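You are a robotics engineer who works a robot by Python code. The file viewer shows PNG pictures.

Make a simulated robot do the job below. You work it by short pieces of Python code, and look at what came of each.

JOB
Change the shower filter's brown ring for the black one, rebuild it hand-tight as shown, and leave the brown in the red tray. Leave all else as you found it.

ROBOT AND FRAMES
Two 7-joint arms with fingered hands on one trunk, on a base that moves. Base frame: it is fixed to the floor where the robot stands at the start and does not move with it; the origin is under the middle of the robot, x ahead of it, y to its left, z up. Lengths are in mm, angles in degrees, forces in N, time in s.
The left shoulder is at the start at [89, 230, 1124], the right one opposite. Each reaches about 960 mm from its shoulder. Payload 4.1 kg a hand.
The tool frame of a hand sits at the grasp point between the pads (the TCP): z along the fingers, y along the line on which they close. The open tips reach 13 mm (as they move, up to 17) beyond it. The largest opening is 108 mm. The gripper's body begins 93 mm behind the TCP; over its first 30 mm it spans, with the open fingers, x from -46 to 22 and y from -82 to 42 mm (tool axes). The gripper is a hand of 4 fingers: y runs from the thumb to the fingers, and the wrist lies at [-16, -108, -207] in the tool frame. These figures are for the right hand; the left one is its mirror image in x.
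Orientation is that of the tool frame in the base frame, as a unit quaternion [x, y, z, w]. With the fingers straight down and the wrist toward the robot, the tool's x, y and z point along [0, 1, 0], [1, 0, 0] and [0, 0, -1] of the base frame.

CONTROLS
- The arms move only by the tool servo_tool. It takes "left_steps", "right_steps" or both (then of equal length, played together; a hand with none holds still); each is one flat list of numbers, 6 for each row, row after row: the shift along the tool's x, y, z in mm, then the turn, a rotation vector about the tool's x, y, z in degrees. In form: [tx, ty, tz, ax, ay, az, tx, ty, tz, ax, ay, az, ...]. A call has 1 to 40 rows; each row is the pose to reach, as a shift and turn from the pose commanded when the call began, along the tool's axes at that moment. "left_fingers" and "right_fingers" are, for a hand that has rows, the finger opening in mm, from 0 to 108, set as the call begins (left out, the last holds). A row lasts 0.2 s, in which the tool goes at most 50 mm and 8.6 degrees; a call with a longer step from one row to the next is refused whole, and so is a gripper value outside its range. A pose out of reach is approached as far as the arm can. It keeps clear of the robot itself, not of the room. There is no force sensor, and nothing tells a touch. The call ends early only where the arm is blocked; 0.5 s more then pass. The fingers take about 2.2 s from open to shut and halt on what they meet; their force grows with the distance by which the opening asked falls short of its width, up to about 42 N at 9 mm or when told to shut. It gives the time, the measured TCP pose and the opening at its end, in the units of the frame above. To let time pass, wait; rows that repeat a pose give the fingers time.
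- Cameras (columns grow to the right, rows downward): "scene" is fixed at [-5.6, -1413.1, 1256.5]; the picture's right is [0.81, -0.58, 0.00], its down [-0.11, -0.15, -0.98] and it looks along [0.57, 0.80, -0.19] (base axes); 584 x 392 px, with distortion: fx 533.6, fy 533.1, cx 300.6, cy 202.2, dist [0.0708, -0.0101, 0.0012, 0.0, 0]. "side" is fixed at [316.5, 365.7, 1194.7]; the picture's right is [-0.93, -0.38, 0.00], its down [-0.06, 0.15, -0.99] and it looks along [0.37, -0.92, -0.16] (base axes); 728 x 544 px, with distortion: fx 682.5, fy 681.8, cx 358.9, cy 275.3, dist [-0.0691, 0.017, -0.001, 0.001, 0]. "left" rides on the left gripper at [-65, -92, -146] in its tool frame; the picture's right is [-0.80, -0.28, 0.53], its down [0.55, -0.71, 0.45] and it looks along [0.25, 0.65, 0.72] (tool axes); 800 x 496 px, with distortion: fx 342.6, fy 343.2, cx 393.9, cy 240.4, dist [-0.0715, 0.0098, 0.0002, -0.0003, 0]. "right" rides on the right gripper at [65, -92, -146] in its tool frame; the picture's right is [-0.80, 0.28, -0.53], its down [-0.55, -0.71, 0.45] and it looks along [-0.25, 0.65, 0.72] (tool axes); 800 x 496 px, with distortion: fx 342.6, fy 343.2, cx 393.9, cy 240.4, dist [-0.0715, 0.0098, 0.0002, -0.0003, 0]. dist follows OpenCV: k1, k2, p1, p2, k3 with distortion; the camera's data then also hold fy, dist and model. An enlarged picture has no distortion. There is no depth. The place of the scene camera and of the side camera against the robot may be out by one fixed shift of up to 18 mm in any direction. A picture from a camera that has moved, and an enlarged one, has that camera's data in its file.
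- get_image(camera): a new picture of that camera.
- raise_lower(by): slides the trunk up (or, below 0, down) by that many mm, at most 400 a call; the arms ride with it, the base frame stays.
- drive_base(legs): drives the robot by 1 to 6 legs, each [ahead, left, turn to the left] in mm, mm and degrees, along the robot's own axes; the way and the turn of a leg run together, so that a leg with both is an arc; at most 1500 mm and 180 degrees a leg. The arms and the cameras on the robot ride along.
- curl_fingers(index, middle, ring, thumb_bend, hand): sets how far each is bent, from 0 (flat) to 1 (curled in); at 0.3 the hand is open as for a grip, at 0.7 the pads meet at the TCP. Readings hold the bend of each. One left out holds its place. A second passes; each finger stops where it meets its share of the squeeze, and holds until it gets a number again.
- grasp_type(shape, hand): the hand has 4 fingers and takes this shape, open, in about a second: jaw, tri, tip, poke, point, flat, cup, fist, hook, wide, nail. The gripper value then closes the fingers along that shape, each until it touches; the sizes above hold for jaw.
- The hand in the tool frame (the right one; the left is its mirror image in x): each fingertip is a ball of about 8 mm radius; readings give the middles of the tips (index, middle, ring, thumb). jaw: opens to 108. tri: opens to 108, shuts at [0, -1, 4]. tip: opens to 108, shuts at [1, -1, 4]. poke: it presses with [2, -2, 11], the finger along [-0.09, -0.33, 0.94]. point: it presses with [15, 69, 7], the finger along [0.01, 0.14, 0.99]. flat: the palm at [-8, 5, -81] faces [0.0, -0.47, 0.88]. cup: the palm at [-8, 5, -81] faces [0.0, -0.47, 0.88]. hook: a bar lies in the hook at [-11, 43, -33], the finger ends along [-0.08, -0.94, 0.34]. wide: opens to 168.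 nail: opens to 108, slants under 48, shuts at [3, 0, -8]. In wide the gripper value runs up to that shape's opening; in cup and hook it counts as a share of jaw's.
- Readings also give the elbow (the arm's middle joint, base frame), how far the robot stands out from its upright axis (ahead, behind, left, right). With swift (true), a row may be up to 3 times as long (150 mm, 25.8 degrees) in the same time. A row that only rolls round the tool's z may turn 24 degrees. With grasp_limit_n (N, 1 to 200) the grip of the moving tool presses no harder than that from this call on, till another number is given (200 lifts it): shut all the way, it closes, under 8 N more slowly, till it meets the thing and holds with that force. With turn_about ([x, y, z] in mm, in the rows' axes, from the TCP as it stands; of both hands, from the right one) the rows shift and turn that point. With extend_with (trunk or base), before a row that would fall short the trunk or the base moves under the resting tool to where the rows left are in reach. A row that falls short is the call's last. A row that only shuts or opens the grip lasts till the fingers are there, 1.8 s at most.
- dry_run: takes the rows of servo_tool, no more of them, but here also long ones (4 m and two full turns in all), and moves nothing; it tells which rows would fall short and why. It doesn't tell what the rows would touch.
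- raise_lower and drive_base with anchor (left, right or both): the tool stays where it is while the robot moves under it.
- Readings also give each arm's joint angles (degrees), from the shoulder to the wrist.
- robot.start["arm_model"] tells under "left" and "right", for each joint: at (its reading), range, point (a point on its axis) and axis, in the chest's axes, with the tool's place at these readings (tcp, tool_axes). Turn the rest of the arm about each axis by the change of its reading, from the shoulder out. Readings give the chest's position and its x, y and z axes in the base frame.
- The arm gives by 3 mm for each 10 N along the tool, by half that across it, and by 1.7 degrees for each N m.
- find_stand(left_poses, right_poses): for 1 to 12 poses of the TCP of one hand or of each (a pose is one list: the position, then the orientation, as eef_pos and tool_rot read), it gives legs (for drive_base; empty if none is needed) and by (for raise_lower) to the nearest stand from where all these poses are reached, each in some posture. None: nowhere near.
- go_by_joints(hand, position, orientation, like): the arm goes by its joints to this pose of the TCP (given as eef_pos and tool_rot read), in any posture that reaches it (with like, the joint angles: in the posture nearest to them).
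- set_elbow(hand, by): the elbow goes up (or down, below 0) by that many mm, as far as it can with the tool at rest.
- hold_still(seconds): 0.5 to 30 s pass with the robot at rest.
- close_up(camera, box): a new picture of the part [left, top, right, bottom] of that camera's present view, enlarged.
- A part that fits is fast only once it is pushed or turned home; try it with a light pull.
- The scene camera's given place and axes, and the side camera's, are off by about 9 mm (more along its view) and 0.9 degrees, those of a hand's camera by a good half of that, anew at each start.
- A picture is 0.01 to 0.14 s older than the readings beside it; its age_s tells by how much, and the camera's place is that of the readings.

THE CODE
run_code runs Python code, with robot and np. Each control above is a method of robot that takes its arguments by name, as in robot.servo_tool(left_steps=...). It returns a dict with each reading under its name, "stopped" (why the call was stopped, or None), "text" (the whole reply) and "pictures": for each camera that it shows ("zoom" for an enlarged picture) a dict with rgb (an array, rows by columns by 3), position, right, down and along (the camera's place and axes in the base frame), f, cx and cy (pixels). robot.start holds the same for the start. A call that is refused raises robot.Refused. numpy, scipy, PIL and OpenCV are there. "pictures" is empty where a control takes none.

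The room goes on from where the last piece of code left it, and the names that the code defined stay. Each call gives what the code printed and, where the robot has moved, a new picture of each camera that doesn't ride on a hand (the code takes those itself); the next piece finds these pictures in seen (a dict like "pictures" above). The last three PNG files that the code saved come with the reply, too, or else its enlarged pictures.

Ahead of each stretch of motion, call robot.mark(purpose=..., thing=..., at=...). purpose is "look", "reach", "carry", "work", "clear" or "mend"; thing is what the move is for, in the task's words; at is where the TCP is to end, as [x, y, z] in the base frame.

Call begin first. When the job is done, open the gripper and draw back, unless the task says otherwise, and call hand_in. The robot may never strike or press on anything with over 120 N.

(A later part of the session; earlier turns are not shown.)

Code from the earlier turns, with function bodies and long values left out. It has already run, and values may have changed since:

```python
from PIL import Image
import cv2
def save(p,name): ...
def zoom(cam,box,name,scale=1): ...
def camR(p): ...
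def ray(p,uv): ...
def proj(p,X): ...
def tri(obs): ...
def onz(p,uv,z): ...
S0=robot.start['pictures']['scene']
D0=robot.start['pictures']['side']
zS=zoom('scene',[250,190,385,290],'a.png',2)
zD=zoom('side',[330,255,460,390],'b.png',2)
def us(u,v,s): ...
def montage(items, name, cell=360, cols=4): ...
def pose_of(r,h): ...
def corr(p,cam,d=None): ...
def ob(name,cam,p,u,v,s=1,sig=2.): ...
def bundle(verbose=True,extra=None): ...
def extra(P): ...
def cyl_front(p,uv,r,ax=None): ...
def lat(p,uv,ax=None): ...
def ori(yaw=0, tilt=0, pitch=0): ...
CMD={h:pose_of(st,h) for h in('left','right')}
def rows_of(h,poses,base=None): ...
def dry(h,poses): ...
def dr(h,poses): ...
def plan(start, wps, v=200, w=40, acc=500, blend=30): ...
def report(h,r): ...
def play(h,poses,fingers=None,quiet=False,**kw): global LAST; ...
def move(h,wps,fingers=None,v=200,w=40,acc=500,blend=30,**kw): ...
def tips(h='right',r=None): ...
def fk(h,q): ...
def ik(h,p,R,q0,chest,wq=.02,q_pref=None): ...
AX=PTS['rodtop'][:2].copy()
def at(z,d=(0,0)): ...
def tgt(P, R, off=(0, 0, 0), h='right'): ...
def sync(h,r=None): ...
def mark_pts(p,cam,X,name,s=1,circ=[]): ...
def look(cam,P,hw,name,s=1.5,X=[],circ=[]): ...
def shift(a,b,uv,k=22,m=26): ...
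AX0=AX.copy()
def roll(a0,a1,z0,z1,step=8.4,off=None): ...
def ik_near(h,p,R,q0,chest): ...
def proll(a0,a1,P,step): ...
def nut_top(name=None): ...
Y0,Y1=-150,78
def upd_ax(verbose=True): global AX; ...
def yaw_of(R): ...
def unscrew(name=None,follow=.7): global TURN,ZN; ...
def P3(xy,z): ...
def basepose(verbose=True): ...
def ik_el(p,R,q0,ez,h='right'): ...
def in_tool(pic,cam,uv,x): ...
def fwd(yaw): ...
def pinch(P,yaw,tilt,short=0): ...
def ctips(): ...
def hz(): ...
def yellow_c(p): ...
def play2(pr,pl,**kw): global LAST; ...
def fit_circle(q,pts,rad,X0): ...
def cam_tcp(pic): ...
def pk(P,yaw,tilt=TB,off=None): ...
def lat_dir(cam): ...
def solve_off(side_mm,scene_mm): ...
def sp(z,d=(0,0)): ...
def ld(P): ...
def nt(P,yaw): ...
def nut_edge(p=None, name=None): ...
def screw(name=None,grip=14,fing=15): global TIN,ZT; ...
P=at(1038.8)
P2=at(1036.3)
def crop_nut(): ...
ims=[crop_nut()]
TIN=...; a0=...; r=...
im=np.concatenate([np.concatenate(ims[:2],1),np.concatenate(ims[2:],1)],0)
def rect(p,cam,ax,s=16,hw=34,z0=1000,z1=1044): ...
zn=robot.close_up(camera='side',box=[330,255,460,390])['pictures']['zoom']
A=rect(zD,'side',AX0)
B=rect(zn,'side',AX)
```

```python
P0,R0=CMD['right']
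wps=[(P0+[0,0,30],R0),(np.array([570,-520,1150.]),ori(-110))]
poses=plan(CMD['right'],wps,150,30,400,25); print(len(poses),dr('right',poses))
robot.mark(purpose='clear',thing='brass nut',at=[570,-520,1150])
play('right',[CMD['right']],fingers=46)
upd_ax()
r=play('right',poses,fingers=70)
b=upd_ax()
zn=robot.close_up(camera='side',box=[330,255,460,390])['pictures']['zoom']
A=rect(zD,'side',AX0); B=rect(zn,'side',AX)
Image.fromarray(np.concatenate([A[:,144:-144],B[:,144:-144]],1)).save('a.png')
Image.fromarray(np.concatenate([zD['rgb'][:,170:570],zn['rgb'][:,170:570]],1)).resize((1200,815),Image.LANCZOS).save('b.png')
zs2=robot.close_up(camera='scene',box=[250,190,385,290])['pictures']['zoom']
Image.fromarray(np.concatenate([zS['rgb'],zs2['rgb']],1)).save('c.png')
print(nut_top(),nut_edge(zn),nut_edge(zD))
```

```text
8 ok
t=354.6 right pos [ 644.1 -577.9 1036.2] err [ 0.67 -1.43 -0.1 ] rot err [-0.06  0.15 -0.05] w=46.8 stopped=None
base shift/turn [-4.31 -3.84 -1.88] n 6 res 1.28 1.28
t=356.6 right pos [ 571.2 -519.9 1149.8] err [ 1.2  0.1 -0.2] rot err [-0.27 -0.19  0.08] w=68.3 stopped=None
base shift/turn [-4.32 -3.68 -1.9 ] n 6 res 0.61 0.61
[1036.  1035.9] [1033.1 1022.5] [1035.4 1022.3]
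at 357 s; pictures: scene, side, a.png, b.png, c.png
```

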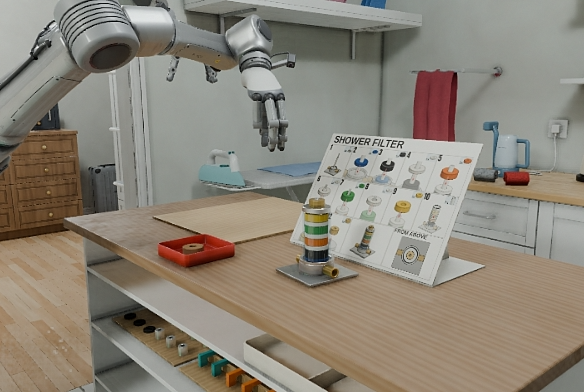

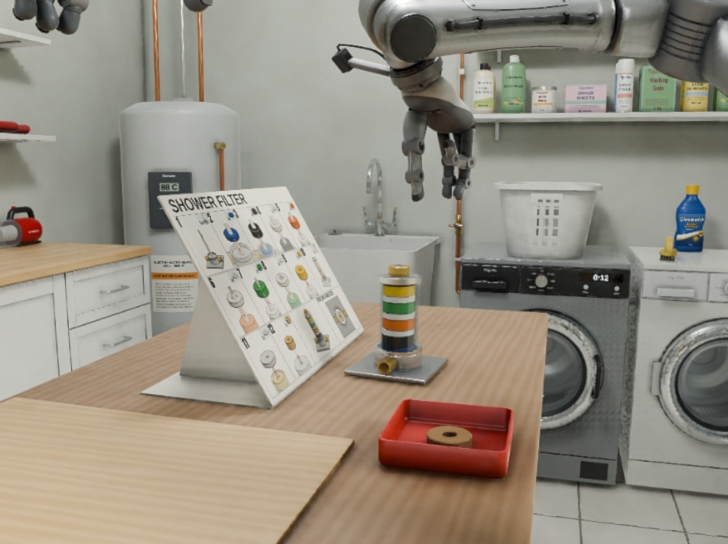

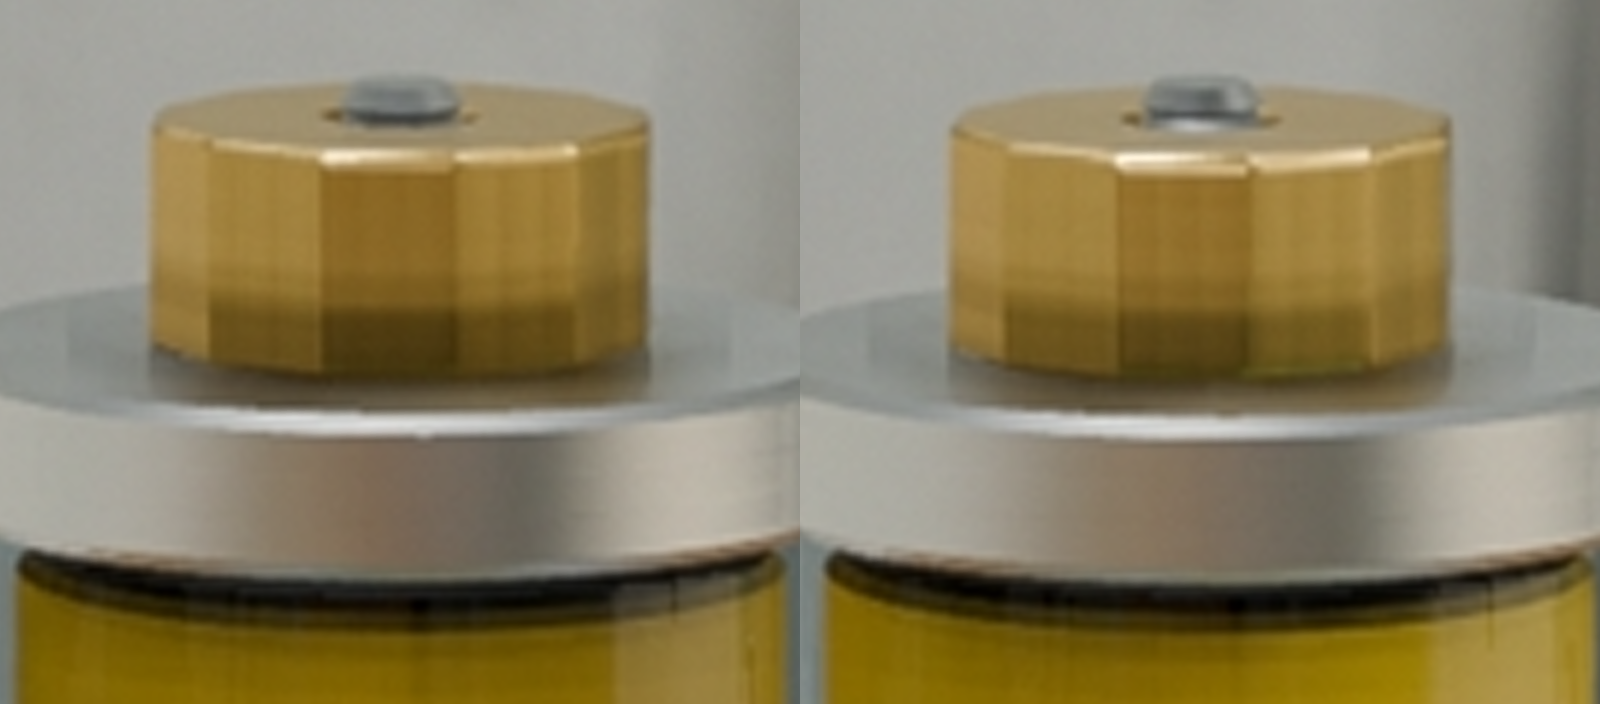

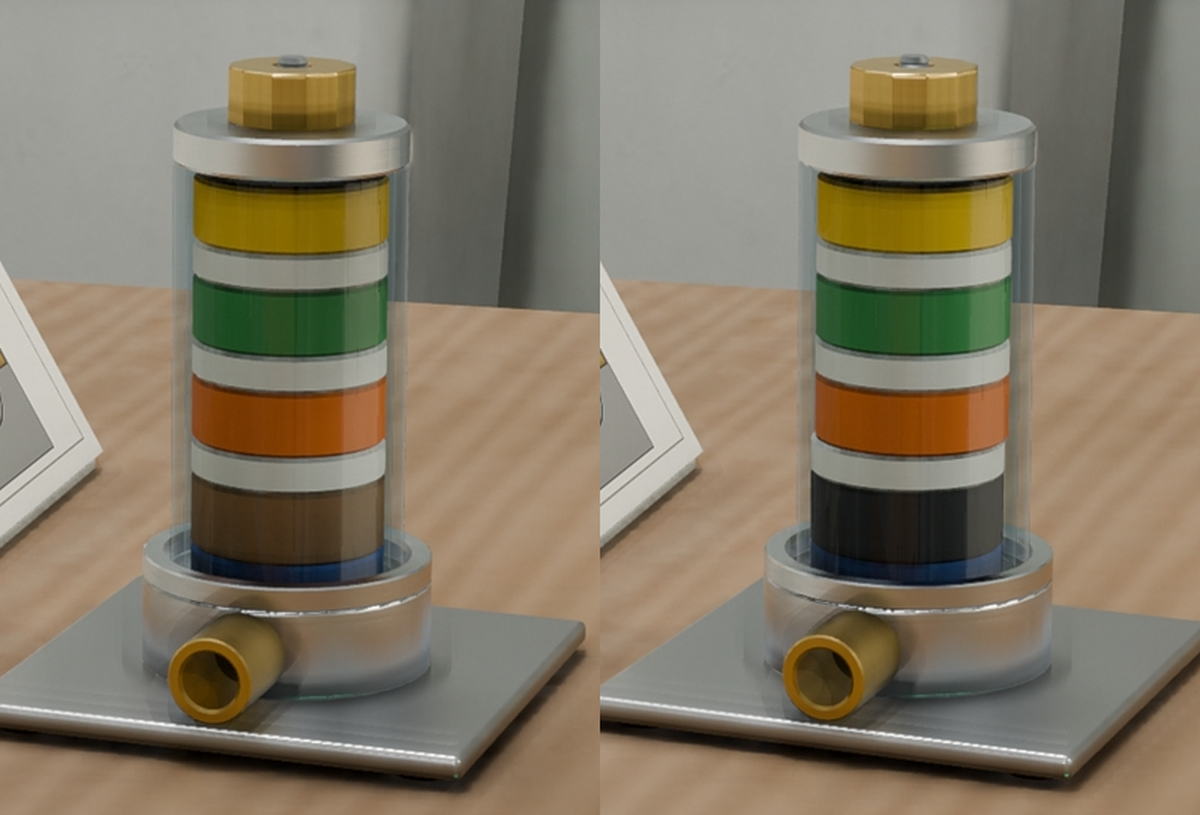

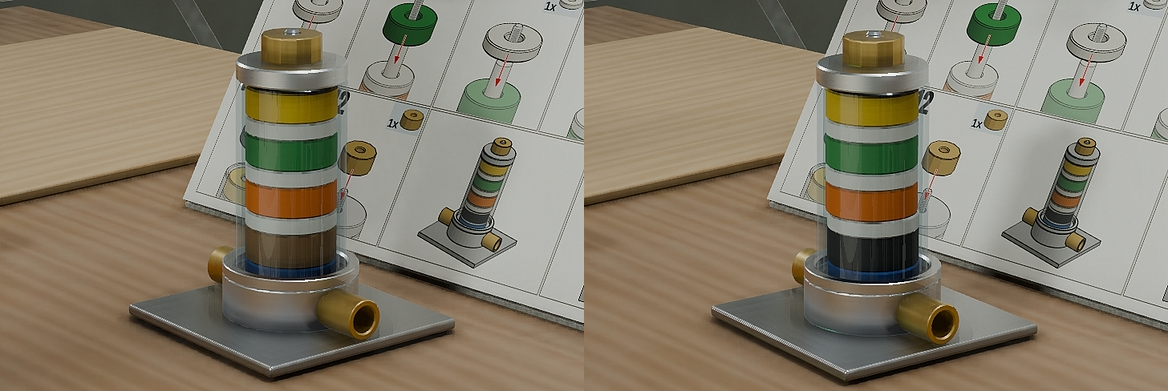

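```python
s=robot.get_image(camera='scene')['pictures']['scene']['rgb']; d=robot.get_image(camera='side')['pictures']['side']['rgb']
Image.fromarray(np.concatenate([S0['rgb'],s],1)).resize((1635,549),Image.LANCZOS).save('a.png')
Image.fromarray(np.concatenate([D0['rgb'],d],1)).save('b.png')
look('side',np.array([491.5,-321,890]),70,'c.png',1.2);
```

```text
at 357 s; pictures: a.png, b.png, c.png
```

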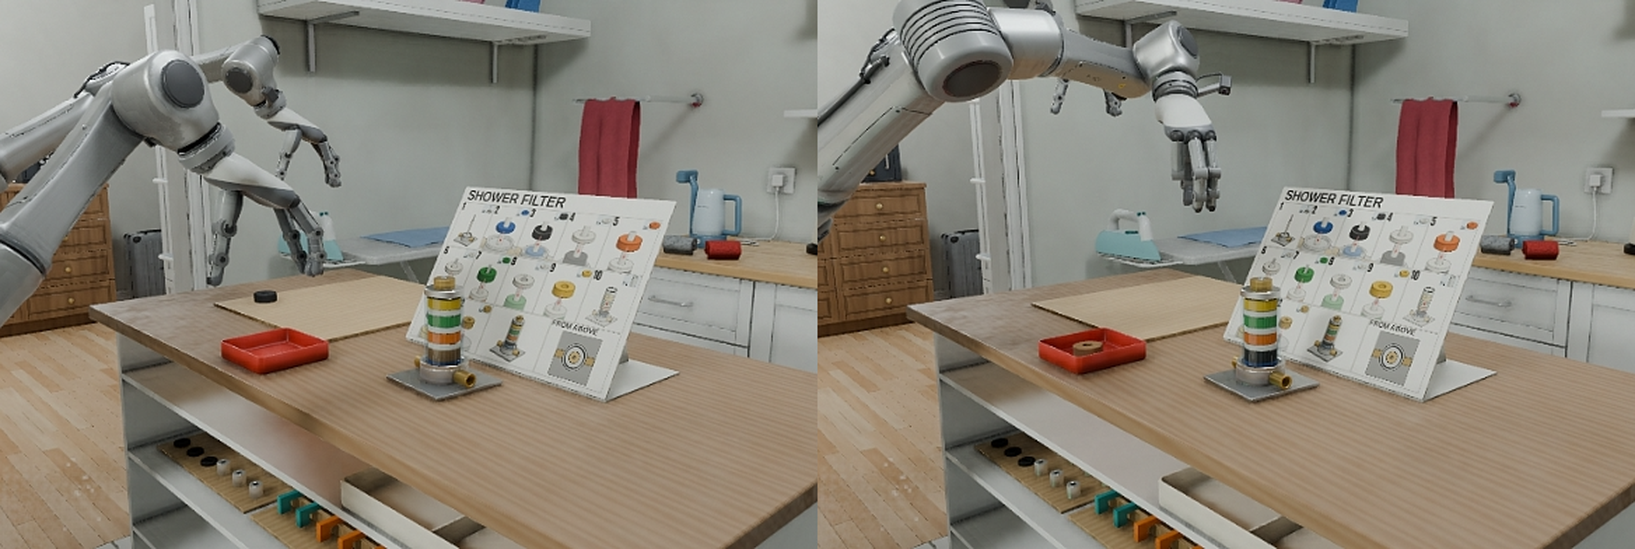

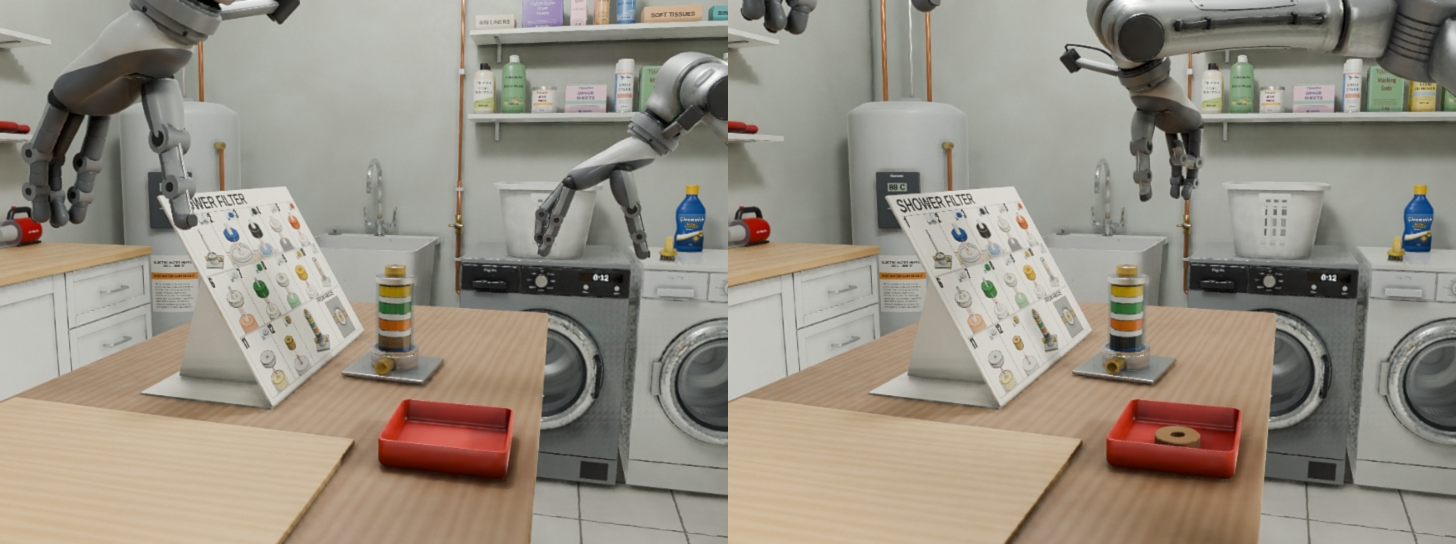

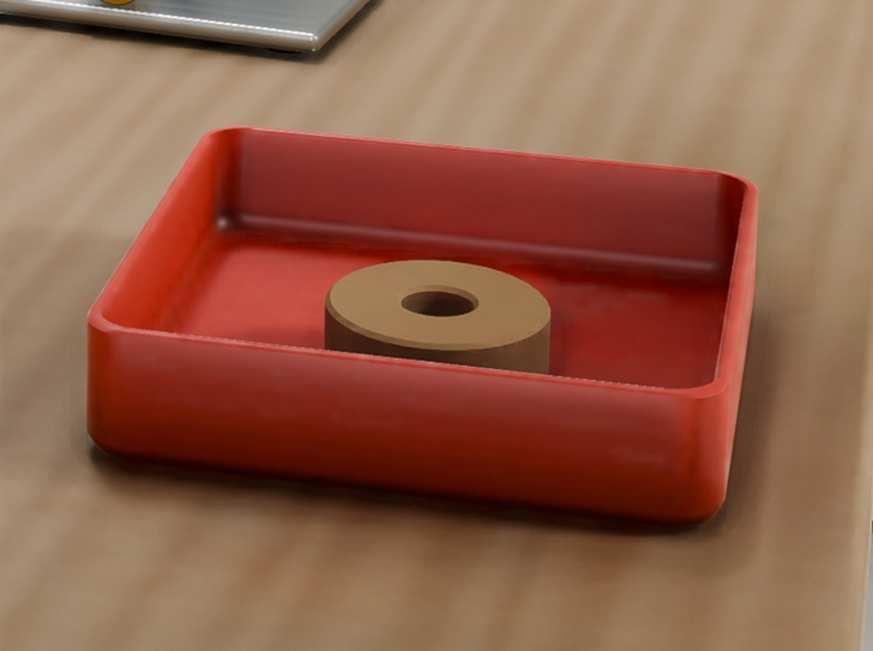

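Request:
hand_in()

```text
Handed in.
```

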